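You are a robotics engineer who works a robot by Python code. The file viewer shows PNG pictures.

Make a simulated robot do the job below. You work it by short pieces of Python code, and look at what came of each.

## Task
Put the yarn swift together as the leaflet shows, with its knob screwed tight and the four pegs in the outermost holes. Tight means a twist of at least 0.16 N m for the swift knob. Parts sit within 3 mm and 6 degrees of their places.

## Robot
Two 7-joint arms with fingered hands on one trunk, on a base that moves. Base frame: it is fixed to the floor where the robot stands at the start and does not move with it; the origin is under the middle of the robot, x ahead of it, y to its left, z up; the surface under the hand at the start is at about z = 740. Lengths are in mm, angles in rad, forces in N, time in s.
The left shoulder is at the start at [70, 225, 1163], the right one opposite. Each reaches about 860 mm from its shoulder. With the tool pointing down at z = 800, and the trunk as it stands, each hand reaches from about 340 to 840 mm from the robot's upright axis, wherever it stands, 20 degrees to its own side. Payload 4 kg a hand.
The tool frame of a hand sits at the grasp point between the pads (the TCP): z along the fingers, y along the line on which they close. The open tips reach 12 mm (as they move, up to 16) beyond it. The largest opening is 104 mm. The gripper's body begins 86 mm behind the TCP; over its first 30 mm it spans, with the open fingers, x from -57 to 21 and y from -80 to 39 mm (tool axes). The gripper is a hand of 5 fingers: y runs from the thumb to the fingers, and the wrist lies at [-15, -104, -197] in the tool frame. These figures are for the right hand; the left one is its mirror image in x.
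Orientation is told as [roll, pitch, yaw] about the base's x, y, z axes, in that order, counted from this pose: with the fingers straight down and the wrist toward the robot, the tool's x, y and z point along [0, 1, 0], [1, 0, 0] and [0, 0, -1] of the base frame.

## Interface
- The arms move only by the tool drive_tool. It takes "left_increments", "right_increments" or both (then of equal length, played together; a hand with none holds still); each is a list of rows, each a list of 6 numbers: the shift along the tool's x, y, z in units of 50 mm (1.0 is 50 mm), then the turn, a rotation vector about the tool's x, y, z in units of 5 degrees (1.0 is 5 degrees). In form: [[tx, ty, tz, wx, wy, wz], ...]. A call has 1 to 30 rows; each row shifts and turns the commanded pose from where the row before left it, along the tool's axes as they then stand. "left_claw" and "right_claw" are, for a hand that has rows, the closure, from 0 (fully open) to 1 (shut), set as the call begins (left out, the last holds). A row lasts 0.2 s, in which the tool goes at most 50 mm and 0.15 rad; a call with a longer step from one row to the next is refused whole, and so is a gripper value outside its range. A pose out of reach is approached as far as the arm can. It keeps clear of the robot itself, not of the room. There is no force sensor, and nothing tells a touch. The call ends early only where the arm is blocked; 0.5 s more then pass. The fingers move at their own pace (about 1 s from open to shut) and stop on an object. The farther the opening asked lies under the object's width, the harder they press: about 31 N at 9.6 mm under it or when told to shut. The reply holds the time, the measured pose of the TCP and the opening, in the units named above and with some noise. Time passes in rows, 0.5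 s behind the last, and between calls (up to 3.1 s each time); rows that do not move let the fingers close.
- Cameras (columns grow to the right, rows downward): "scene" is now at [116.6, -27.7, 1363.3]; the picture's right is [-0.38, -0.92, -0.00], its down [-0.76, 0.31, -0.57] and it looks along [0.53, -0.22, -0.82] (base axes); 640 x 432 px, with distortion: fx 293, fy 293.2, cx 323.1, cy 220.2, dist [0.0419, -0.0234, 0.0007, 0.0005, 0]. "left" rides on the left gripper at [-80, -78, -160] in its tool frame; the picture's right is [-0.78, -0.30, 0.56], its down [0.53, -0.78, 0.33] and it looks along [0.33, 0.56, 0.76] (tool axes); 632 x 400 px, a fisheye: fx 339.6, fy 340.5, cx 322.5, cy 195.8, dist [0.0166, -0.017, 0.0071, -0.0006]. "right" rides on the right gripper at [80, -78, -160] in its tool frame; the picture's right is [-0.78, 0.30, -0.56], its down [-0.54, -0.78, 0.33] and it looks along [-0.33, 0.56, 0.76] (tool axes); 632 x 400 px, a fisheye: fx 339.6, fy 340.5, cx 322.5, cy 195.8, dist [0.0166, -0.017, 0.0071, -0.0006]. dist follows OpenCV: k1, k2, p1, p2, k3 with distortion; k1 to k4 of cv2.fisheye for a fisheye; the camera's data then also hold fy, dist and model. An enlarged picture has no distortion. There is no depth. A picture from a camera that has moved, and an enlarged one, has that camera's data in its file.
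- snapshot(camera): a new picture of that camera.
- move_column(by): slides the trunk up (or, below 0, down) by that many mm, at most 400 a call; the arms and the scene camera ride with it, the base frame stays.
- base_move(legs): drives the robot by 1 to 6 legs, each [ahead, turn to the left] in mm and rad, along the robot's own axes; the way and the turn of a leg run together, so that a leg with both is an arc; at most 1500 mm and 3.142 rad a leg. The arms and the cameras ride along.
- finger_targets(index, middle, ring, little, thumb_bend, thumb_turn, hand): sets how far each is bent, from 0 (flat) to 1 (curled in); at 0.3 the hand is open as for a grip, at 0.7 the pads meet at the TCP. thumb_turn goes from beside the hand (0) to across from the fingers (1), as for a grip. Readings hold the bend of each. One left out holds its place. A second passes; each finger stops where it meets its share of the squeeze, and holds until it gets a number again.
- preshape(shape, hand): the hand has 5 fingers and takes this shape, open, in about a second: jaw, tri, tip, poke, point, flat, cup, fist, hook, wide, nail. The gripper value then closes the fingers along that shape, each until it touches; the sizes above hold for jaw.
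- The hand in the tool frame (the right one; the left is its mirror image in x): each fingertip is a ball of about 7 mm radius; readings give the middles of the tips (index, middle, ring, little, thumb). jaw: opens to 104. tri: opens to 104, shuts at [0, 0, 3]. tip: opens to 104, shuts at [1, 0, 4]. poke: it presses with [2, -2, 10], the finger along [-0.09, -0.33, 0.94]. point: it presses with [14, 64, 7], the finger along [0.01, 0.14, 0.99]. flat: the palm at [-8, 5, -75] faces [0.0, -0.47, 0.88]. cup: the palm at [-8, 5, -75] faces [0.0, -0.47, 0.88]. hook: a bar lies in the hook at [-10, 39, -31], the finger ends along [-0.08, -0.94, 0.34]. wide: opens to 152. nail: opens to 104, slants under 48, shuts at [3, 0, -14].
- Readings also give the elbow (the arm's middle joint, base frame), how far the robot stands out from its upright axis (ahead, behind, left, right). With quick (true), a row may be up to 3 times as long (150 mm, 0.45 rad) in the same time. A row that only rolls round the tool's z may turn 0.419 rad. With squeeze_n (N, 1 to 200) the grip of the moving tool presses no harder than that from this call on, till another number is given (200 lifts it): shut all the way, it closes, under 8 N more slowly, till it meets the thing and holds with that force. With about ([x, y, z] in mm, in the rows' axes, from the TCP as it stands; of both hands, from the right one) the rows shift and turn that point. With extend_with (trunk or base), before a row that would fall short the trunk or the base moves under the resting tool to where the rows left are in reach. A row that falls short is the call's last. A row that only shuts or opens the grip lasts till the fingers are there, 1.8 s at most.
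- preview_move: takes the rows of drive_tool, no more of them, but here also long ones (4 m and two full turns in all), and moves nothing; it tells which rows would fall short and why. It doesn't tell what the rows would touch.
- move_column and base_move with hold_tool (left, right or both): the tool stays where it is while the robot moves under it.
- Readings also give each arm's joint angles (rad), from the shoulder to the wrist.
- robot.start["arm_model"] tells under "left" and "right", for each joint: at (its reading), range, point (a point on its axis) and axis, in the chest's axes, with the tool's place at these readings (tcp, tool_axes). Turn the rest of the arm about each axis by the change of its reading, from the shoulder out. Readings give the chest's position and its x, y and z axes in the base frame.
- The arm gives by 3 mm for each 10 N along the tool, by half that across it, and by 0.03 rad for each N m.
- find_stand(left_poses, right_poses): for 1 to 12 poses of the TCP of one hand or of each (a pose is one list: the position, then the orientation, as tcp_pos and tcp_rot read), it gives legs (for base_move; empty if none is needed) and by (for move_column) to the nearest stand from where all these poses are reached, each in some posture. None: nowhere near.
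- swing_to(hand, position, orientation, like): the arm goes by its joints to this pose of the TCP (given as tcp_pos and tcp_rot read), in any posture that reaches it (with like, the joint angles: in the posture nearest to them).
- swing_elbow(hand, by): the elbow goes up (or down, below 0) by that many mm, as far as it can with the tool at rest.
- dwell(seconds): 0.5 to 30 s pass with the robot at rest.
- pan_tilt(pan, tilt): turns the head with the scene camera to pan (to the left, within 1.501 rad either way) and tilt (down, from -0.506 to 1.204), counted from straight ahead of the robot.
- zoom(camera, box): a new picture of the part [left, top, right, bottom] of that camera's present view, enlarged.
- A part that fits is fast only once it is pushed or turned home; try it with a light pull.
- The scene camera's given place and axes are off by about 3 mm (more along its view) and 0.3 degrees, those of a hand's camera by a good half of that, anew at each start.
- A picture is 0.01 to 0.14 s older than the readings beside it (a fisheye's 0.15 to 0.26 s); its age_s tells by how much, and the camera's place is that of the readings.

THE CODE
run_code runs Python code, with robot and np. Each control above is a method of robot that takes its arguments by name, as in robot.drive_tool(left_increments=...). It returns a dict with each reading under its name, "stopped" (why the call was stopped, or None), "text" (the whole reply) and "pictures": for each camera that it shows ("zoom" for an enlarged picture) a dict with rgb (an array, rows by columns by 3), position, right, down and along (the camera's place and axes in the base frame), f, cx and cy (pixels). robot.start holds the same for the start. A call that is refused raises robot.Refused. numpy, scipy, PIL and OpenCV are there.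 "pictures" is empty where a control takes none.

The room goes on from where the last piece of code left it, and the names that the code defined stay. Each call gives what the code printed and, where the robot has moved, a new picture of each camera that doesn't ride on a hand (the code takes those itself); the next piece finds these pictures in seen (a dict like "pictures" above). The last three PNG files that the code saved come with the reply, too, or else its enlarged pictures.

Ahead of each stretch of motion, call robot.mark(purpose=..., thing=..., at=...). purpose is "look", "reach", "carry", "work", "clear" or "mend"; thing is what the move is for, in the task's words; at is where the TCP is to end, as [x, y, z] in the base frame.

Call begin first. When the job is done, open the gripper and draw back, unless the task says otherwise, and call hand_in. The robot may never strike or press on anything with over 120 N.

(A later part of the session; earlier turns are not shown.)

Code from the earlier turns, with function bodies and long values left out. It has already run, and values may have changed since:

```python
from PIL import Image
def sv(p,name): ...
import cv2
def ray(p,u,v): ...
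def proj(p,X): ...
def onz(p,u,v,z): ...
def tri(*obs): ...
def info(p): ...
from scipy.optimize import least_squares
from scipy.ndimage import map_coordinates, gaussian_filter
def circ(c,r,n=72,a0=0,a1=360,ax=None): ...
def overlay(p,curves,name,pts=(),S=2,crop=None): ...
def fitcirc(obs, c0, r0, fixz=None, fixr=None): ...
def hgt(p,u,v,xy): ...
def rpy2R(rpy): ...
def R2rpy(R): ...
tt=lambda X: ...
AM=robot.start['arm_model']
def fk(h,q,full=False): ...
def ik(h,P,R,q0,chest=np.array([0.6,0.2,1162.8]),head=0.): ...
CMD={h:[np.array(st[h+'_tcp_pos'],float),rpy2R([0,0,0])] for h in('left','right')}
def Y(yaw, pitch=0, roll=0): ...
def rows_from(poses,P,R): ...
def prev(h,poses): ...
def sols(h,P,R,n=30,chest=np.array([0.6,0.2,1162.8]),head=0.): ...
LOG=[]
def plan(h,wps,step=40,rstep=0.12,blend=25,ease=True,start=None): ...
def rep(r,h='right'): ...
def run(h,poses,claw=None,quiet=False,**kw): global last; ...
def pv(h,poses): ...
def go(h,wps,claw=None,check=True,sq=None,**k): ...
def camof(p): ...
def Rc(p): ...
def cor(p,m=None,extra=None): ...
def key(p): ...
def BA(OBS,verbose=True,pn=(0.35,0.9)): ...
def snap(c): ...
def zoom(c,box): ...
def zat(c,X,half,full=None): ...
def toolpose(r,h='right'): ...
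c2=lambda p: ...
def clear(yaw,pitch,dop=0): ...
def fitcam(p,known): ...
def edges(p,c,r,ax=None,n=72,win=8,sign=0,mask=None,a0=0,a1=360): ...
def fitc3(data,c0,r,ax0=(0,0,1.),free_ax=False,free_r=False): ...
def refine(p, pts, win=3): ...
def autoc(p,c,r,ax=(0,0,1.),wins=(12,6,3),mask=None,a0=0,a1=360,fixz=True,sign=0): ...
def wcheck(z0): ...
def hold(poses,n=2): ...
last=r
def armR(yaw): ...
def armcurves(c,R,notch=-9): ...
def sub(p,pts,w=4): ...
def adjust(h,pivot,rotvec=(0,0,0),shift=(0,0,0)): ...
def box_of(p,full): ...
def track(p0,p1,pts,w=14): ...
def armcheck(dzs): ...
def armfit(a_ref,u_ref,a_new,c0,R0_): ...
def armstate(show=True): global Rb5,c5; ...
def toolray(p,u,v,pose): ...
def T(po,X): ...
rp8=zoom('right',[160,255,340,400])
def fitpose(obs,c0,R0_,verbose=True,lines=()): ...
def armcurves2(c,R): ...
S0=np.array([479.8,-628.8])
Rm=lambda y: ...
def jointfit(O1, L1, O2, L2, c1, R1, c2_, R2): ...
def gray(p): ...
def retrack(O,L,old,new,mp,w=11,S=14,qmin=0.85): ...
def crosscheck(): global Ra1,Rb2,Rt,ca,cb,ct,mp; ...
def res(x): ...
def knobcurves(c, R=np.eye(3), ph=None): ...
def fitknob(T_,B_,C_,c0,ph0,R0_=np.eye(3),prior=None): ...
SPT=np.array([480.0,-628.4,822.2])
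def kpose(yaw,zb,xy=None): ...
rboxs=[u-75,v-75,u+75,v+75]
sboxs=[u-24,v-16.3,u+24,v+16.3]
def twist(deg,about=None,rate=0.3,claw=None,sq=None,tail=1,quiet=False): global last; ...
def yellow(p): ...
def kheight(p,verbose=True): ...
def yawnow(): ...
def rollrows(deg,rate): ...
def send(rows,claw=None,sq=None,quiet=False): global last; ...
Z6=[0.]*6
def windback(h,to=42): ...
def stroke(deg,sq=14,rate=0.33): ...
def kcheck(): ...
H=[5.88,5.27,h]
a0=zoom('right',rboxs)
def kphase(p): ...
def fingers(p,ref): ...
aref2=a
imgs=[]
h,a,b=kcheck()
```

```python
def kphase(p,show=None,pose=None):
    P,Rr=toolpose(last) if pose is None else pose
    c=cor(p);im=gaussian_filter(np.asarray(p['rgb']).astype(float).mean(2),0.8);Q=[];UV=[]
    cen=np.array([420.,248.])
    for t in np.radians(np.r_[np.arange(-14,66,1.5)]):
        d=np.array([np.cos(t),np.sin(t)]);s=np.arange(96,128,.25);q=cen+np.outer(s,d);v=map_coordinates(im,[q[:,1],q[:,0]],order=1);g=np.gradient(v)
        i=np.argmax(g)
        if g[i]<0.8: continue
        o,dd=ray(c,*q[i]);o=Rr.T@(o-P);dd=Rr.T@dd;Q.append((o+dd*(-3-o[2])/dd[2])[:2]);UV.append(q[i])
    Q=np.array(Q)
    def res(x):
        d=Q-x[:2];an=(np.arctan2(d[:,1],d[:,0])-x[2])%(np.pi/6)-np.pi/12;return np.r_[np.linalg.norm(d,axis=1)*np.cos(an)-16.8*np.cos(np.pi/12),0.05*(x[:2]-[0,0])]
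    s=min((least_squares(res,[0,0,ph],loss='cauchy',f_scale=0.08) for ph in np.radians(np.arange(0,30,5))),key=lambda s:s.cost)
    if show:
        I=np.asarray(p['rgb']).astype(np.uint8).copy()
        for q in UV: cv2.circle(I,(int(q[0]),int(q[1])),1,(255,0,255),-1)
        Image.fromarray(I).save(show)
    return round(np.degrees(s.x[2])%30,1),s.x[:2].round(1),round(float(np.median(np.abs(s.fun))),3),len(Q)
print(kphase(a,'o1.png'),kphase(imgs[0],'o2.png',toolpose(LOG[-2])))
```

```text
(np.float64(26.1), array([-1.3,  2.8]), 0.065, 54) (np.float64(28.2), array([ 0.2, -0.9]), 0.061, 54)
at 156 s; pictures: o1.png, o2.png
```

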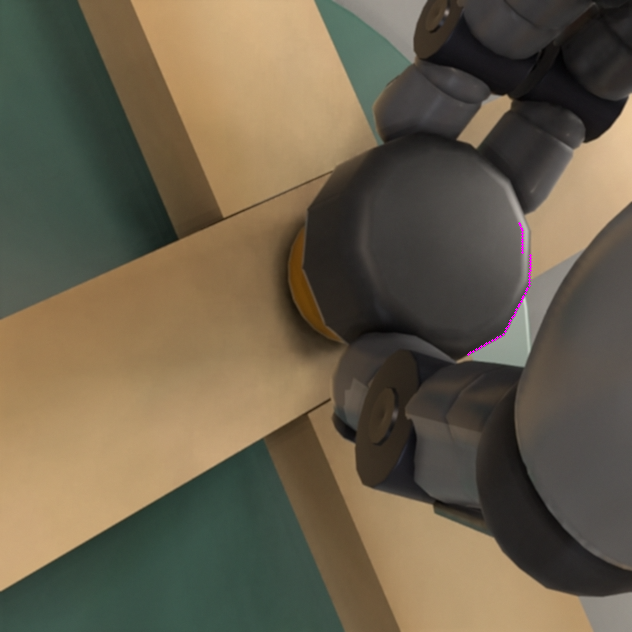

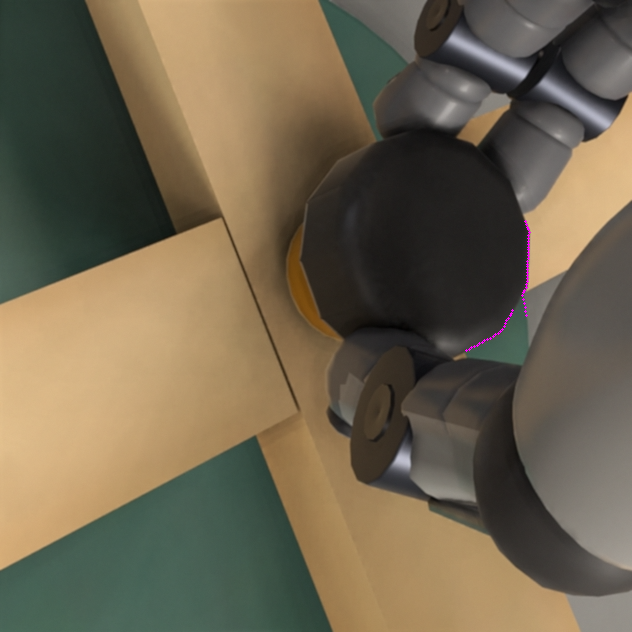

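```python
def finestroke(sq=16,segs=(45,45,45,45),regrip=True):
    ims=[]
    if regrip:
        windback(-0.6);send([Z6,Z6],claw=1,sq=sq,quiet=True)
    p=zoom('right',rboxs);k0=kphase(p);print('start',k0,last['right_fingertips'][:2],last['right_fingertips'][4]);ims.append(p)
    for d in segs:
        send(rollrows(d,0.27)+[Z6],quiet=True);p=zoom('right',rboxs);k=kphase(p);ims.append(p);dp=(k[0]-k0[0]+15)%30-15
        print(round(yawnow()),round(np.degrees(last['right_tcp_rot'][2]),2),k,'dphase',round(dp,1),last['right_fingertips'][:2],last['right_fingertips'][4])
        if abs(dp)>5: break
    M_=np.concatenate([np.asarray(q['rgb'])[60:500,230:632] for q in ims],1);Image.fromarray(M_.astype(np.uint8)).save('o2.png')
    b=zoom('scene',sboxs);print('height',kheight(b));return ims
ims=finestroke()
```

```text
t 159.8 None err [ 0.73 -0.45  1.3 ] yaw 42.1 cmd 42.0 open 48.8 q [0.984, 1.283, -1.21, 0.768, 2.276, -1.194, -1.499]
start (np.float64(25.3), array([-1.1,  0. ]), 0.034, 54) [[10.0, 18.8, 3.9], [-8.5, 18.9, 4.3]] [0.0, -21.3, 3.5]
-3 -2.18 (np.float64(4.4), array([-0. ,  1.5]), 0.045, 32) dphase 9.1 [[11.2, 17.0, 3.2], [-8.7, 19.2, 3.8]] [-5.5, -19.6, 2.5]
height (np.float64(1.1651917120043436), array([0.98, 0.94, 0.78]))
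at 163 s; pictures: scene, o2.png, o1.png
```

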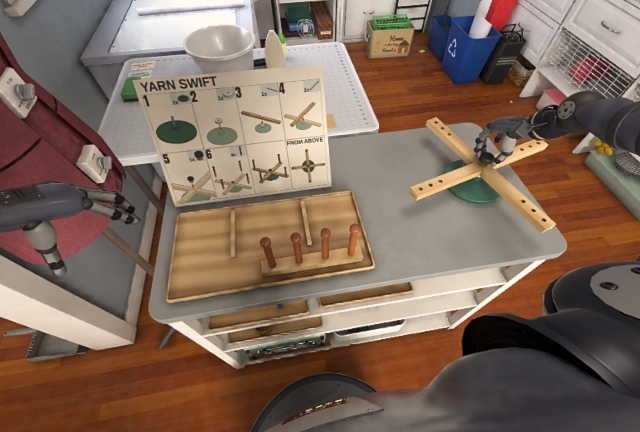

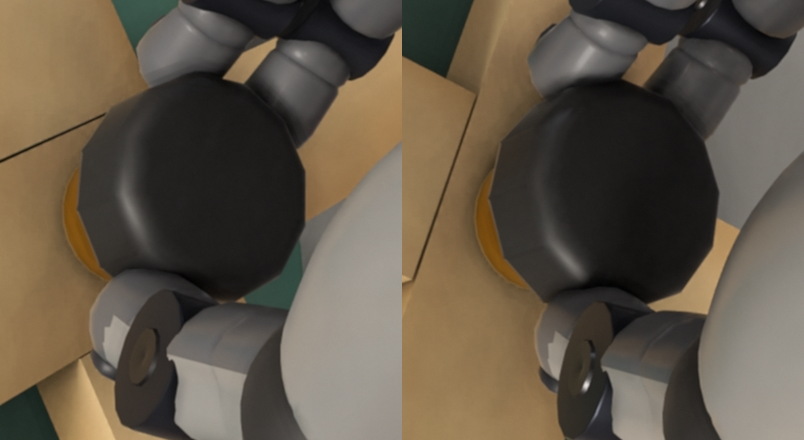

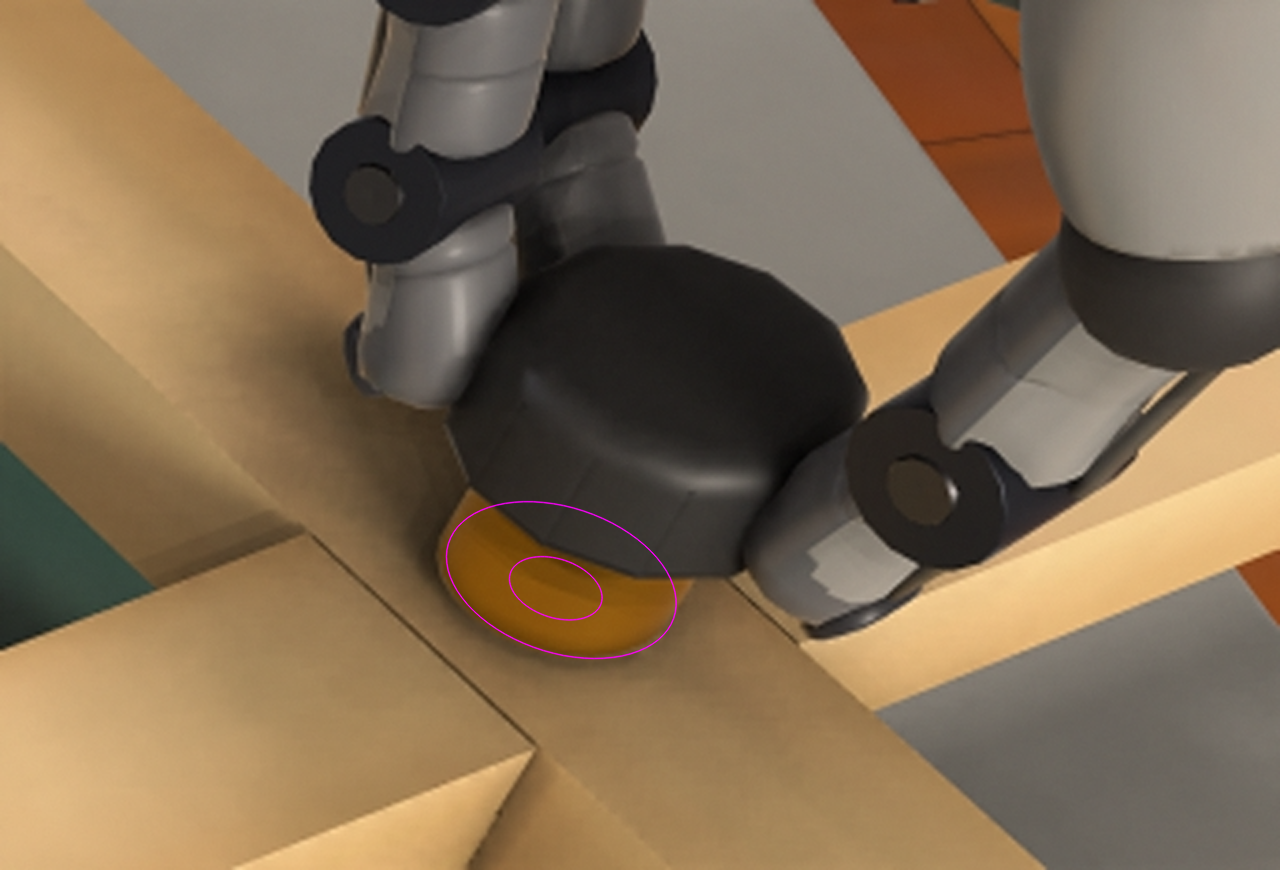

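```python
yawb=np.degrees(last['right_tcp_rot'][2]);kb=kphase(ims[-1])
robot.mark(purpose='clear',thing='swift knob',at=[479,-628,880])
send([Z6,Z6],claw=0.5)
p=zoom('right',rboxs);print('loaded',yawb,kb,'free',np.degrees(last['right_tcp_rot'][2]),kphase(p,'o1.png'))
b=zoom('scene',sboxs);sv(b,'o2.png')
sp_=zoom('scene',[250,212,375,285]);sv(sp_,'o3.png')
```

```text
t 164.7 None err [1.03 0.65 0.  ] yaw -3.0 cmd -3.0 open 52.3 q [0.888, 1.527, -1.295, 1.321, 1.85, -0.539, -0.314]
loaded -2.177239621497128 (np.float64(4.4), array([-0. ,  1.5]), 0.045, 32) free -3.036676314193363 (np.float64(4.8), array([-0.8,  0.5]), 0.035, 54)
at 165 s; pictures: scene, o1.png, o2.png, o3.png
```

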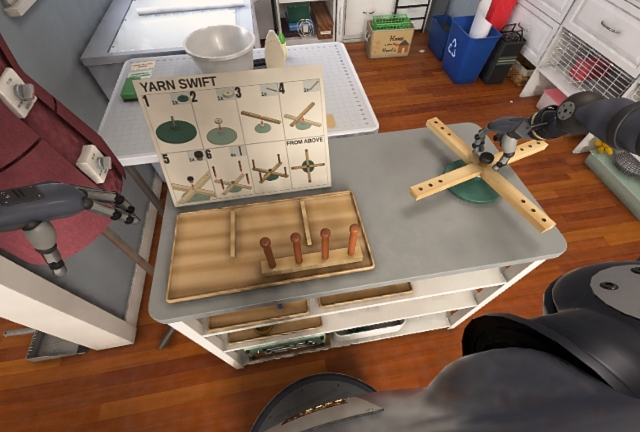

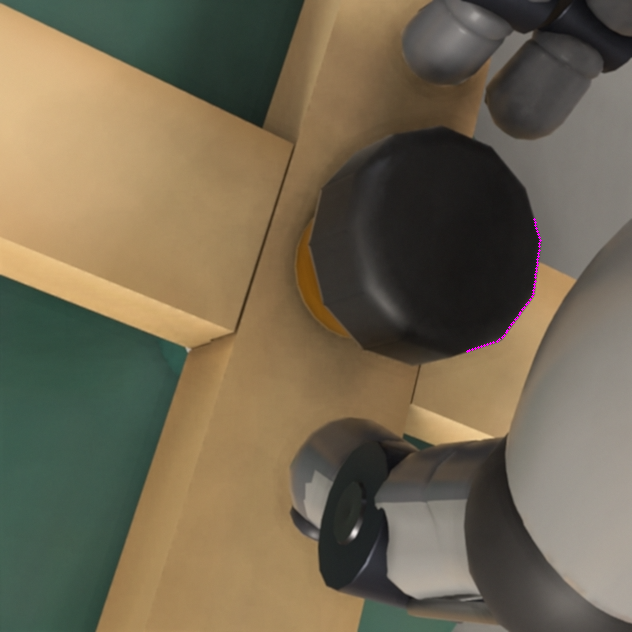

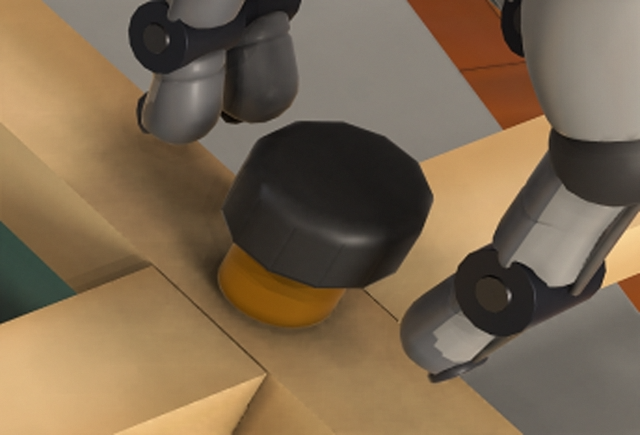

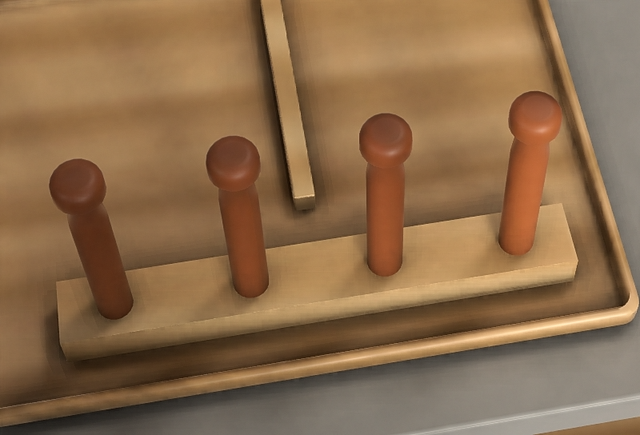

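```python
lp=zoom('left',[415,0,505,115]);sv(lp,'o1.png')
def pegmask(p):
    im=cv2.GaussianBlur(np.asarray(p['rgb']).astype(np.float32),(0,0),0.8);return (im[...,0]-im[...,1])/(im[...,0]+8)
m=pegmask(sp_);Image.fromarray(np.clip(m*400,0,255).astype(np.uint8)).save('o2.png')
m=pegmask(lp);Image.fromarray(np.clip(m*400,0,255).astype(np.uint8)).save('o3.png')
```

```text
at 165 s; pictures: o1.png, o2.png, o3.png
```

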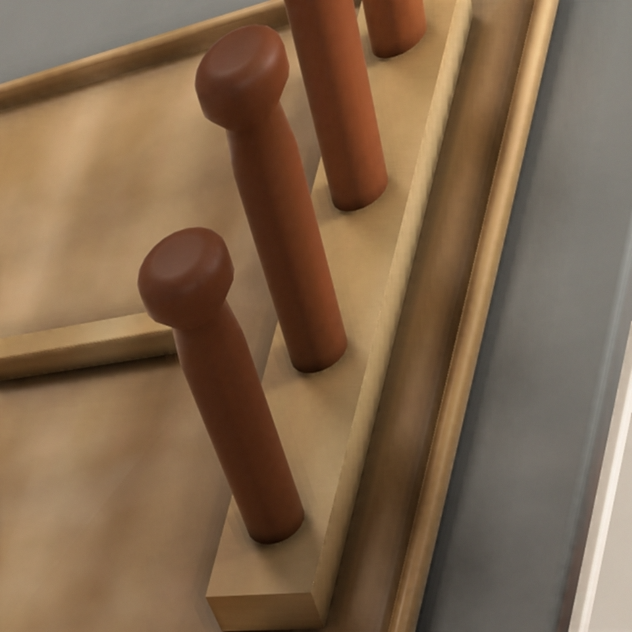

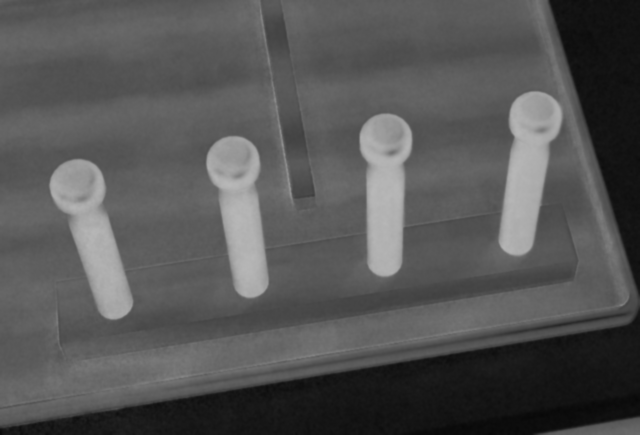

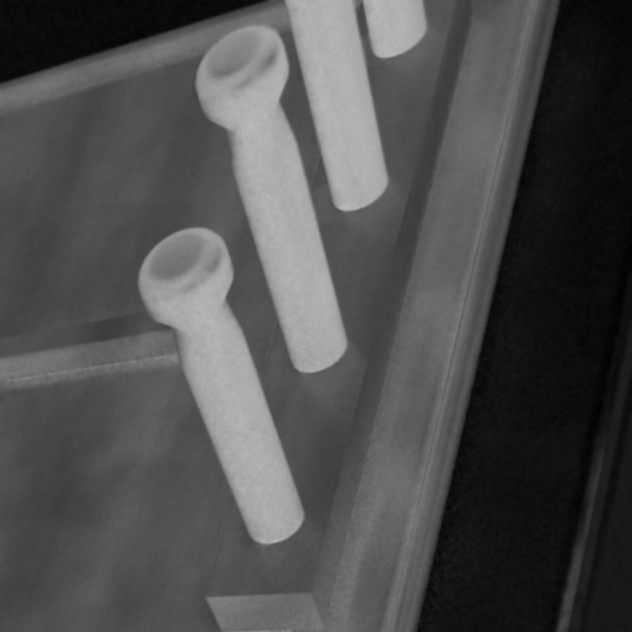

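```python
def contour_pts(p,thr=0.36,step=4,near=None):
    m=pegmask(p);M_=cv2.resize(m,None,fx=3,fy=3,interpolation=cv2.INTER_CUBIC)>thr
    cs,_=cv2.findContours(M_.astype(np.uint8),cv2.RETR_EXTERNAL,cv2.CHAIN_APPROX_NONE);out=[]
    for c in cs:
        if len(c)<200: continue
        c=(c[:,0,:][::step*3].astype(float)+0.5)/3-0.5;H_,W_=m.shape;out.append(c[(c[:,0]>2)&(c[:,1]>2)&(c[:,0]<W_-3)&(c[:,1]<H_-3)])
    return np.concatenate(out)
def rays_of(p,U):
    c=cor(p);d=np.c_[(U[:,0]-c['cx'])/c['f'],(U[:,1]-c['cy'])/c['f'],np.ones(len(U))]@np.array([c['right'],c['down'],c['along']]);return np.array(c['position']),d/np.linalg.norm(d,axis=1)[:,None]
def sil(o,D,base,ax,prof):
    zs=np.unique(np.r_[np.linspace(prof[0][0],prof[0][-1],90),prof[0]]);rs=np.interp(zs,*prof);C=base+np.outer(zs,ax)
    t=((C-o)@ax)[None]/(D@ax)[:,None];X=o+D[:,None]*t[...,None];V=X-C[None];n=np.linalg.norm(V,axis=2);f=n-rs[None];i=f.argmin(1);k=np.arange(len(D))
    u=V[k,i]/n[k,i][:,None];tg=np.cross(ax,u);nn=np.cross(D,tg);nn/=np.linalg.norm(nn,axis=1)[:,None];return f[k,i]*np.abs((nn*u).sum(1))
def mkprof(q): return (np.array([0,q[0],q[1],q[2],q[3],q[4]]),np.array([q[5],q[5],q[6],q[7],q[7],q[8]]))
data=[]
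for p in (sp_,lp):
    U=contour_pts(p);o,D=rays_of(p,U);data.append((p['cam'],o,D))
U=np.array([(138,320),(150,288),(178,267),(260,262),(340,260),(405,235),(450,231),(510,248),(545,292),(557,355),(548,405),(510,455),(445,487),(385,475),(335,425),(260,394),(190,373),(150,352)],float)
data.append(('right',)+rays_of(rp8,U))
PG0=np.array([[432,-34],[419,-93],[406,-151.5],[393,-210]])
def res(x):
    prof=mkprof(x[8:17]);out=[]
    for cam,o,D in data:
        off={'scene':np.r_[x[17:19],0],'left':np.r_[x[19:21],0],'right':np.zeros(3)}[cam]
        R_=np.array([sil(o+off,D,np.r_[x[2*i:2*i+2],764.8],np.array([0,0,1.]),prof) for i in range(4 if cam!='right' else 1)]);out.append(R_.min(0)*(3 if cam=='right' else 1))
    return np.r_[np.concatenate(out),x[17:21]*0.5]
s=least_squares(res,np.r_[PG0.ravel(),78,90,98,104,109,8.7,7.5,11,7,0,0,0,0],loss='soft_l1',f_scale=0.3,max_nfev=40)
print(s.x,np.median(np.abs(s.fun)));PEGS=s.x[:8].reshape(4,2);PROF=mkprof(s.x[8:17])
def pegcurves(base,ax=np.array([0,0,1.]),prof=None): 
    prof=PROF if prof is None else prof;return [circ(base+z*ax,r_,ax=ax) for z,r_ in zip(*prof)]
overlay(cor(lp),sum([pegcurves(np.r_[g-s.x[19:21],764.8]) for g in PEGS],[]),'o1.png',S=1);overlay(cor(rp8),pegcurves(np.r_[PEGS[0],764.8]),'o2.png',S=1)
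```

```text
[ 430.44  -33.93  417.62  -92.59  404.93 -151.2   392.16 -209.87   71.89   88.65   96.58  105.12  111.21    7.38    5.25    9.54    0.95   -1.08
    0.4     0.07   -0.96] 0.1323770381453674
at 165 s; pictures: o1.png, o2.png
```

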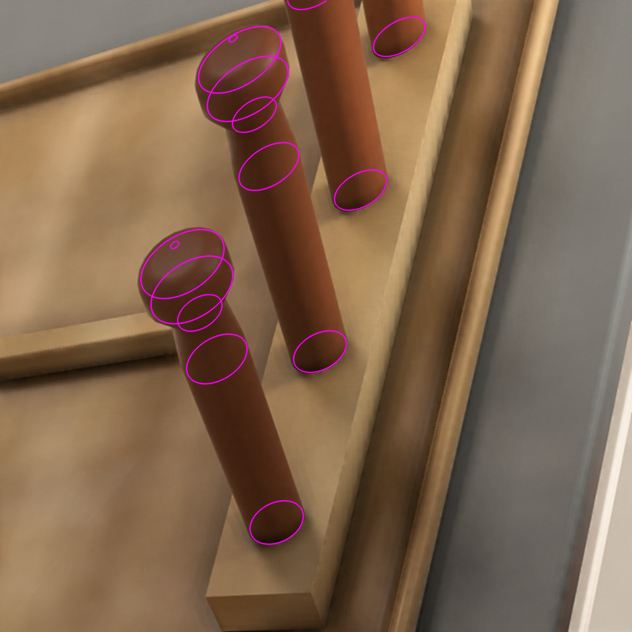

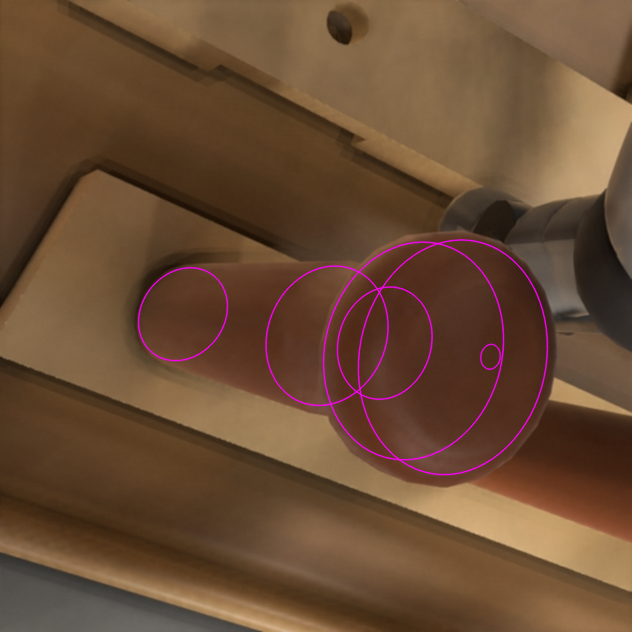

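```python
sw16=zoom('scene',[400,105,570,240]);sv(sw16,'o1.png')
def dark_holes(p,guess,z=808.7,r0=5.2):
    out=[]
    for g in guess:
        try: c,rr,m=autoc(cor(p),np.r_[g[:2],z],r0,wins=(6,4,3),sign=1);out.append(c)
        except Exception as e: out.append(np.r_[g[:2],z])
    return np.array(out)
cy=3.0
HG=np.array([[S0[0]+195*np.cos(a),S0[1]+195*np.sin(a)] for a in np.radians(cy+np.array([-90,0,180,90]))])
HO=dark_holes(sw16,HG);print(HO,HG)
q0=np.array(last['right_joint angles']);rg=np.array(AM['right']['range'])
for nm,P_,Ys in [('right',np.r_[HG[0],876],[(-55,0),(-55,-4),(-55,-8)]),('far',np.r_[HG[1],876],[(-33,0),(-33,-4),(-33,-8)]),('near',np.r_[HG[2],876],[(-30,-4),(-60,-4)]),('left',np.r_[HG[3],876],[(0,-4),(-28,-4)]),('left hi',np.r_[HG[3],910],[(0,-4),(-28,-4)]),('p4',np.r_[PEGS[3],900],[(-12,-4),(20,-4),(40,-4),(-60,-4)]),('p3',np.r_[PEGS[2],900],[(-12,-4),(20,-4),(40,-4)]),('p1',np.r_[PEGS[0],900],[(-12,-4),(20,-4)])]:
    for yw,pt in Ys:
        q,e=ik('right',P_,Y(yw,pt),np.array([1.2,1.0,-1.5,1.5,0.9,-1.0,1.0]),chest=np.array([0,0,1165.]));print(nm,yw,pt,q,round(e,1),'margin',round(min((q-rg[:,0]).min(),(rg[:,1]-q).min()),2))
```

```text
[[ 489.   -823.68  808.7 ]
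 [ 674.32 -618.58  808.7 ]
 [ 285.18 -638.9   808.7 ]
 [ 470.26 -433.77  808.7 ]] [[ 490.01 -823.53]
 [ 674.53 -618.59]
 [ 285.07 -639.01]
 [ 469.59 -434.07]]
right -55 0 [ 1.18  1.17 -1.22  0.43  1.34 -0.81  0.28] 0.0 margin 0.4
right -55 -4 [ 1.15  1.26 -1.31  0.62  1.31 -0.72  0.46] 0.0 margin 0.59
right -55 -8 [ 1.15  1.32 -1.39  0.75  1.23 -0.63  0.63] 0.0 margin 0.71
far -33 0 [ 1.3   0.87 -1.31  0.59  1.2  -0.85  0.37] 0.0 margin 0.55
far -33 -4 [ 1.28  0.94 -1.36  0.73  1.14 -0.78  0.51] 0.0 margin 0.7
far -33 -8 [ 1.27  0.99 -1.4   0.84  1.06 -0.71  0.65] 0.0 margin 0.8
near -30 -4 [ 1.11  2.13 -1.7   1.94  1.04 -0.35  0.78] 0.0 margin 0.43
near -60 -4 [ 1.27  2.07 -1.75  2.06  0.67 -0.89  1.5 ] 0.0 margin 0.45
left 0 -4 [ 1.18  1.61 -1.52  2.02  0.95 -0.65  0.73] 0.0 margin 0.49
left -28 -4 [ 1.17  1.51 -1.5   2.12  0.64 -1.08  1.41] 0.0 margin 0.39
left hi 0 -4 [ 1.23  1.64 -1.47  2.05  1.06 -0.73  0.65] 0.0 margin 0.46
left hi -28 -4 [ 1.24  1.54 -1.46  2.15  0.73 -1.14  1.34] 0.0 margin 0.36
p4 -12 -4 [ 1.86  0.93 -2.22  2.48  0.69 -1.4   1.95] 21.3 margin 0.03
p4 20 -4 [ 2.09  1.22 -2.49  2.48  0.61 -0.81  1.29] 9.6 margin 0.03
p4 40 -4 [ 1.22  1.42 -1.52  2.42  1.   -0.75  0.48] 0.0 margin 0.09
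p4 -60 -4 [ 1.62  0.67 -1.93  2.35  1.09 -1.98  2.73] 0.0 margin 0.03
p3 -12 -4 [ 1.39  0.81 -1.73  2.48  0.59 -1.73  1.88] 1.0 margin 0.03
p3 20 -4 [ 1.34  1.08 -1.66  2.48  0.61 -1.17  1.24] 2.4 margin 0.03
p3 40 -4 [ 1.23  1.19 -1.51  2.41  0.85 -0.9   0.71] 0.0 margin 0.1
p1 -12 -4 [ 1.22  0.38 -1.53  2.21  0.56 -1.95  1.83] 0.0 margin 0.06
p1 20 -4 [ 1.24  0.61 -1.53  2.3   0.58 -1.46  1.34] 0.0 margin 0.21
at 165 s; pictures: o1.png
```

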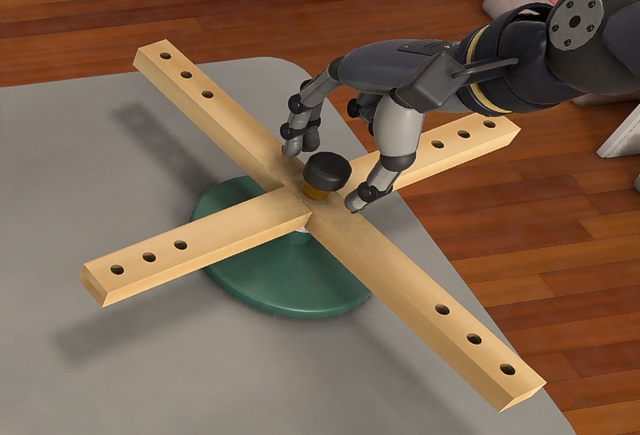

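```python
PITCH=-4
def pegpose(xy,z,yaw,off=(0,-1.2,3.5)):
    R=Y(yaw,PITCH);return np.r_[xy[:2],z]-R@np.array(off),R
def reach_peg(i,yaw,via):
    Pg,Rg=pegpose(PEGS[i],829,yaw);robot.mark(purpose='reach',thing='peg',at=Pg.round().tolist())
    xt=Rg[:,0]
    poses=plan('right',via+[(Pg-60*xt+[0,0,12],Rg),(Pg-25*xt,Rg,28),(Pg,Rg,16)],step=48,rstep=0.14,blend=22)
    t=pv('right',poses);print(len(poses),t[:260]);return poses,t.startswith('every')
P0,Rh=CMD['right'][0].copy(),CMD['right'][1]
poses,ok=reach_peg(3,38,[(P0+[0,3,32],Rh,22),(P0+[0,60,45],Y(2,-1),40)])
Pg,Rg=poses[-1];print(prev('right',[poses[5],poses[9],poses[-1],(Pg+[0,0,26],Rg),(Pg+[30,-60,55],Y(30,PITCH))])[:200])
if ok:
    r=run('right',hold(poses,2));R17=snap('right');sv(R17,'o1.png');rp=zat('right',np.r_[PEGS[3],815],110,R17);sv(rp,'o2.png')
    overlay(cor(rp),pegcurves(np.r_[PEGS[3],764.8]),'o2.png',S=1);sv(zat('scene',np.r_[PEGS[3],820],40),'o3.png')
```

```text
14 every row is in reach
right fingertips at the last pose, as now bent (base frame): [[414.0, -182.0, 832.0], [426.0, -196.0, 832.0], [401.0, -236.0, 888.0], [406.0, -246.0, 896.0], [367.0, -230.0, 829.0]]
every row is in reach
right fingertips at the last pose, as now bent (base frame): [[448.0, -245.0, 887.0], [457.0, -261.0, 887.0], [427.0, -296.0, 943.0], [430.0, -307.0, 951.0], [395.0, -286.0, 884.
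t 168.1 stop None | pos [ 393.5 -208.5  833.1] rpy [ 0.17 -4.01 37.87] | err [0.59 0.78 0.52] [ 0.14  0.1  -0.12] | open 52.3
   q [0.803, 1.339, -1.319, 2.335, 0.719, -0.689, 0.581] elbow [141.3, -541.4, 1105.9] chest [-0.3, 1.2, 1166.7]
   tips [[9.1, 32.9, 3.7], [-8.6, 32.6, 3.6], [-25.3, -6.4, -55.2], [-35.7, -8.9, -62.5], [0.2, -33.4, 2.5]]
at 168 s; pictures: scene, o1.png, o2.png, o3.png
```

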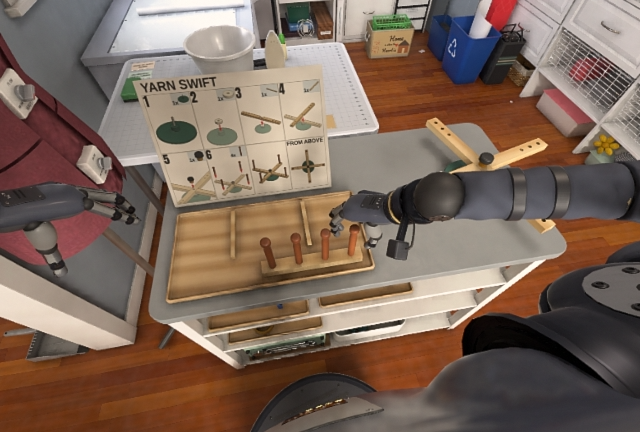

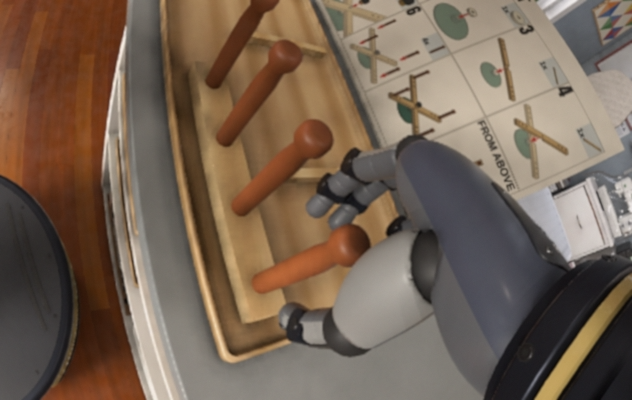

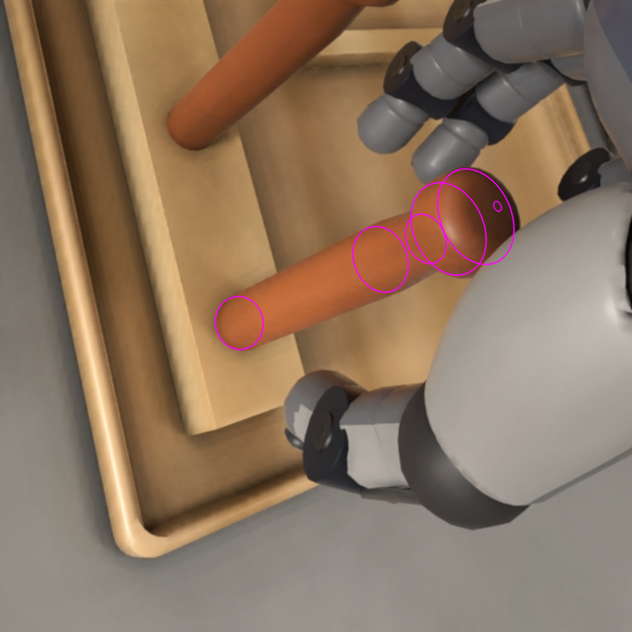

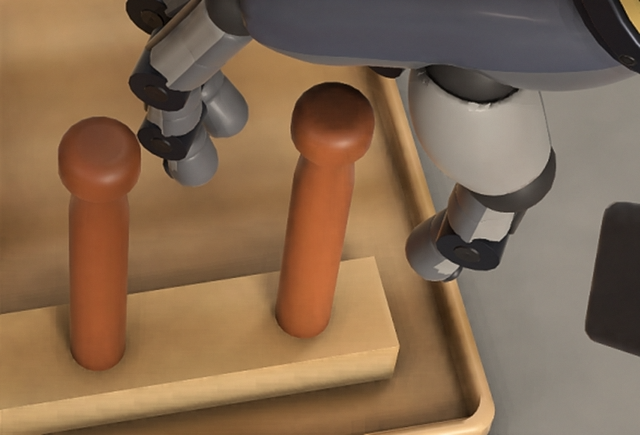

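```python
sq17=zoom('scene',[325,215,385,280]);rq17=zoom('right',[225,100,395,320]);Pq17=toolpose(last)
Pg,Rg=CMD['right']
r=run('right',[(Pg,Rg)]*2,claw=1,squeeze_n=20)
rboxp=[235,190,385,330];rp1=zoom('right',rboxp);sv(rp1,'o1.png')
robot.mark(purpose='carry',thing='peg',at=[489,-824,877])
r=run('right',hold([(Pg+[0,0,z],Rg) for z in (3,8,15,22,28)],2))
rp2=zoom('right',rboxp);sp2=zat('scene',np.r_[PEGS[3],835],36);sv(rp2,'o2.png');sv(sp2,'o3.png')
```

```text
t 170.8 stop None | pos [ 393.7 -208.7  833.2] rpy [ 0.17 -4.01 37.87] | err [0.79 0.58 0.62] [ 0.14  0.1  -0.12] | open 7.6
   q [0.803, 1.34, -1.319, 2.334, 0.721, -0.688, 0.581] elbow [142.5, -541.2, 1104.9] chest [-0.2, 1.3, 1166.7]
   tips [[9.6, 8.8, 4.2], [-9.9, 7.0, 2.9], [-25.3, -6.8, -59.1], [-36.3, -8.3, -66.1], [-1.0, -13.5, 1.2]]
t 172.7 stop None | pos [ 394.5 -209.2  861.9] rpy [ 0.17 -4.01 37.87] | err [1.59 0.08 1.32] [ 0.14  0.1  -0.12] | open 3.0
   q [0.857, 1.372, -1.283, 2.381, 0.822, -0.735, 0.548] elbow [135.4, -546.4, 1117.1] chest [-0.3, 1.2, 1166.7]
   tips [[12.8, 8.8, 5.1], [-9.9, 0.9, 1.1], [-25.1, -4.9, -64.6], [-36.7, -4.8, -69.4], [-3.0, -7.8, 0.7]]
at 173 s; pictures: scene, o1.png, o2.png, o3.png
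```

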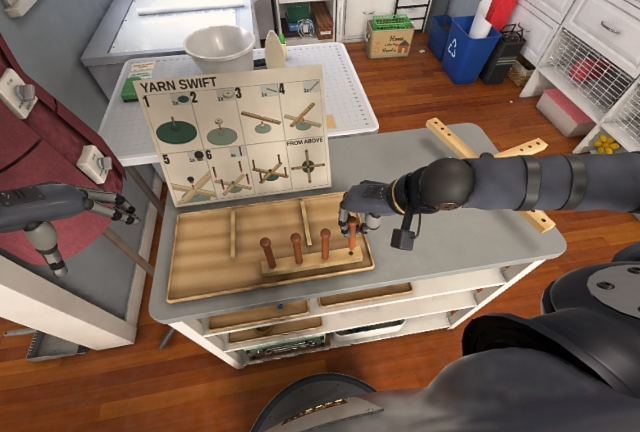

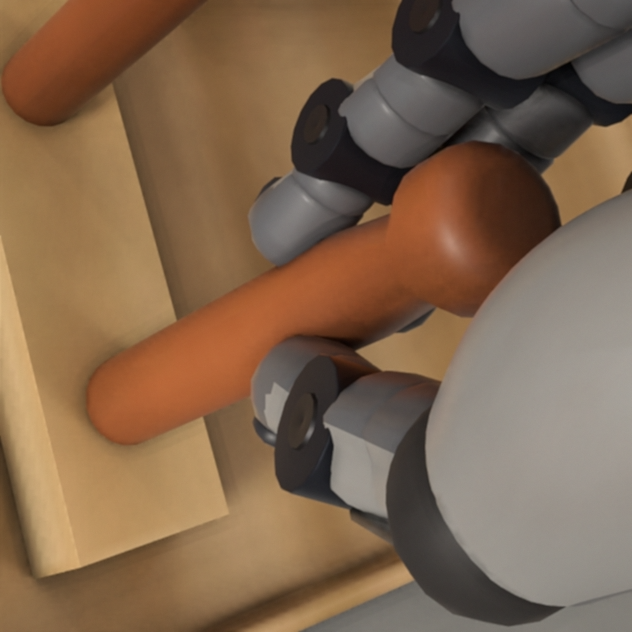

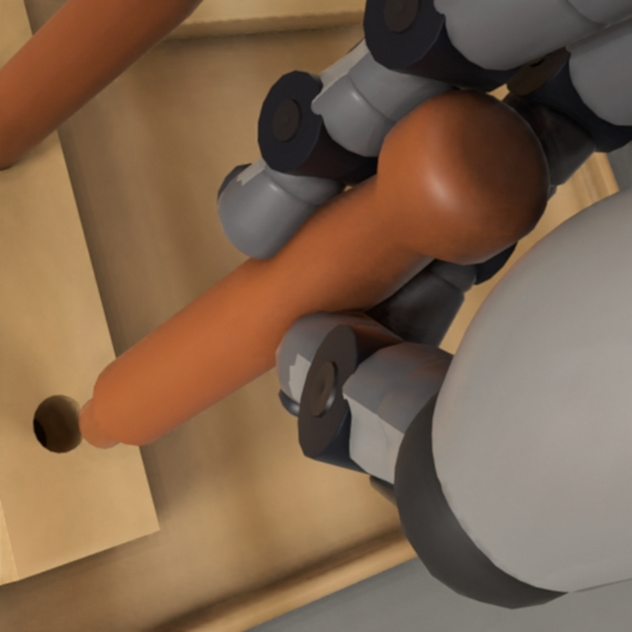

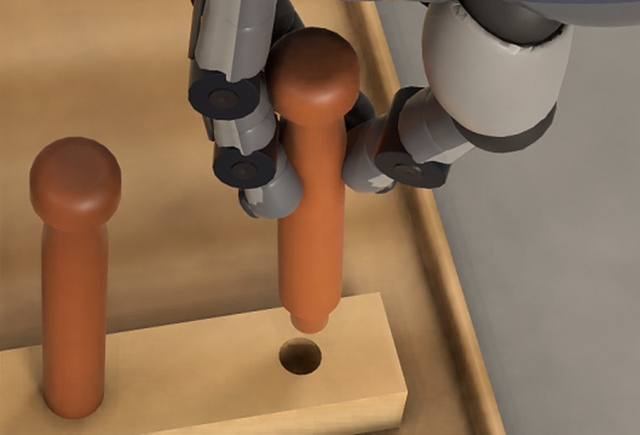

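```python
# refine the profile with the close views of the standing peg
def free_edge(p,thr=0.37,step=5,keep=None):
    U=contour_pts(p,thr,step);im=np.asarray(p['rgb']).astype(float);m=pegmask(p);gy,gx=np.gradient(gaussian_filter(m,1.5));out=[]
    for u,v in U:
        g=np.array([gx[int(v),int(u)],gy[int(v),int(u)]]);n=np.linalg.norm(g)
        if n<0.012: continue
        q=np.array([u,v])-5*g/n;q=np.clip(q,0,[m.shape[1]-1,m.shape[0]-1]).astype(int);c=im[q[1],q[0]]
        if (c[0]-c[2])/(c[0]+8)>0.25 or keep=='all': out.append((u,v))   # next to wood, not to a grey finger
    return np.array(out)
D2=[(p['cam'],)+rays_of(p,free_edge(p)) for p in (sq17,rq17,sp_,lp)]
def mk2(q): return (np.array([0,q[0],q[1],q[2],q[3],q[4],q[5]]),np.array([q[6],q[7],q[8],q[9],q[10],q[9],q[11]]))
def res(x):
    prof=mk2(x[8:20]);out=[]
    for k,(cam,o,D) in enumerate(D2):
        off=np.zeros(3) if k==1 else np.r_[x[20+2*k:22+2*k],0]
        out.append(np.array([sil(o+off,D,np.r_[x[2*i:2*i+2],764.8],np.array([0,0,1.]),prof) for i in range(4)]).min(0))
    return np.r_[np.concatenate(out),x[20:]*0.5]
s=least_squares(res,np.r_[PEGS.ravel(),78,89,95,100,105,109,7.4,7.8,6,9.3,10.2,6,np.zeros(8)],loss='cauchy',f_scale=0.25,max_nfev=30)
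print(s.x,np.median(np.abs(s.fun)));PEGS=s.x[:8].reshape(4,2);PR0=mk2(s.x[8:20])
def withtenon(L,rt=4.85,ch=1.5): return (np.r_[-L,-L+ch,-0.02,PR0[0]],np.r_[rt-ch*0.7,rt,rt,PR0[1]])
def fitpeg(pics,base0,ax0,L=None,extra=(),rt=4.85):
    Ds=[]
    for p in pics:
        U=free_edge(p,keep=None);o,D=rays_of(p,U);f=sil(o,D,base0,ax0,withtenon(14));k=np.abs(f)<9;Ds.append((p['cam'],o,D[k]))
    def un(x): a=ax0+np.r_[x[3:5],0];return x[:3],a/np.linalg.norm(a),withtenon(x[5] if L is None else L,x[9] if L is None else rt)
    def res(x):
        b,a,pf=un(x);return np.r_[np.concatenate([sil(o+(x[6:9] if cam!='right' else 0),D,b,a,pf) for cam,o,D in Ds]),x[6:9]*0.4,(x[5]-14)*.01,(x[9]-4.85)*.1]
    x=np.r_[base0,0,0,14,0,0,0,4.85]
    for fs in (1.5,0.5,0.2): x=least_squares(res,x,loss='cauchy',f_scale=fs,max_nfev=30).x
    b,a,pf=un(x);print('peg fit',b,a,'L',x[5],x[9],'scene off',x[6:9],'med',np.median(np.abs(res(x))),[len(d[2]) for d in Ds]);return b,a,pf,x[6:9]
P,Rr=toolpose(last)
bp,ap,pf,off=fitpeg([rp2,sp2],np.r_[PEGS[3],793],np.array([0.04,0.04,1.]))
print('tool',Rr.T@(bp-P),Rr.T@ap,'tilt',np.degrees(np.arccos(ap[2])))
overlay(cor(rp2),pegcurves(bp,ap,pf),'o1.png');overlay(cor(sp2),pegcurves(bp-off,ap,pf),'o2.png')
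```

```text
[ 430.96  -34.2   418.09  -92.83  405.34 -151.38  392.51 -210.01   71.97   88.53   96.87  102.53  105.15  108.11    7.25    7.43    5.3     9.58
    9.97    6.25   -0.2     0.1     0.     -0.     -0.55    0.13    0.53   -1.13] 0.10610615899980103
peg fit [ 389.79 -210.17  798.9 ] [-0.02  0.09  1.  ] L 16.567482703101287 3.6895023325763745 scene off [-2.7  -0.38 -0.51] med 0.11137800017109564 [142, 87]
tool [ 1.94 -8.71 62.55] [ 0.08  0.11 -0.99] tilt 5.220588403949032
at 173 s; pictures: o1.png, o2.png
```

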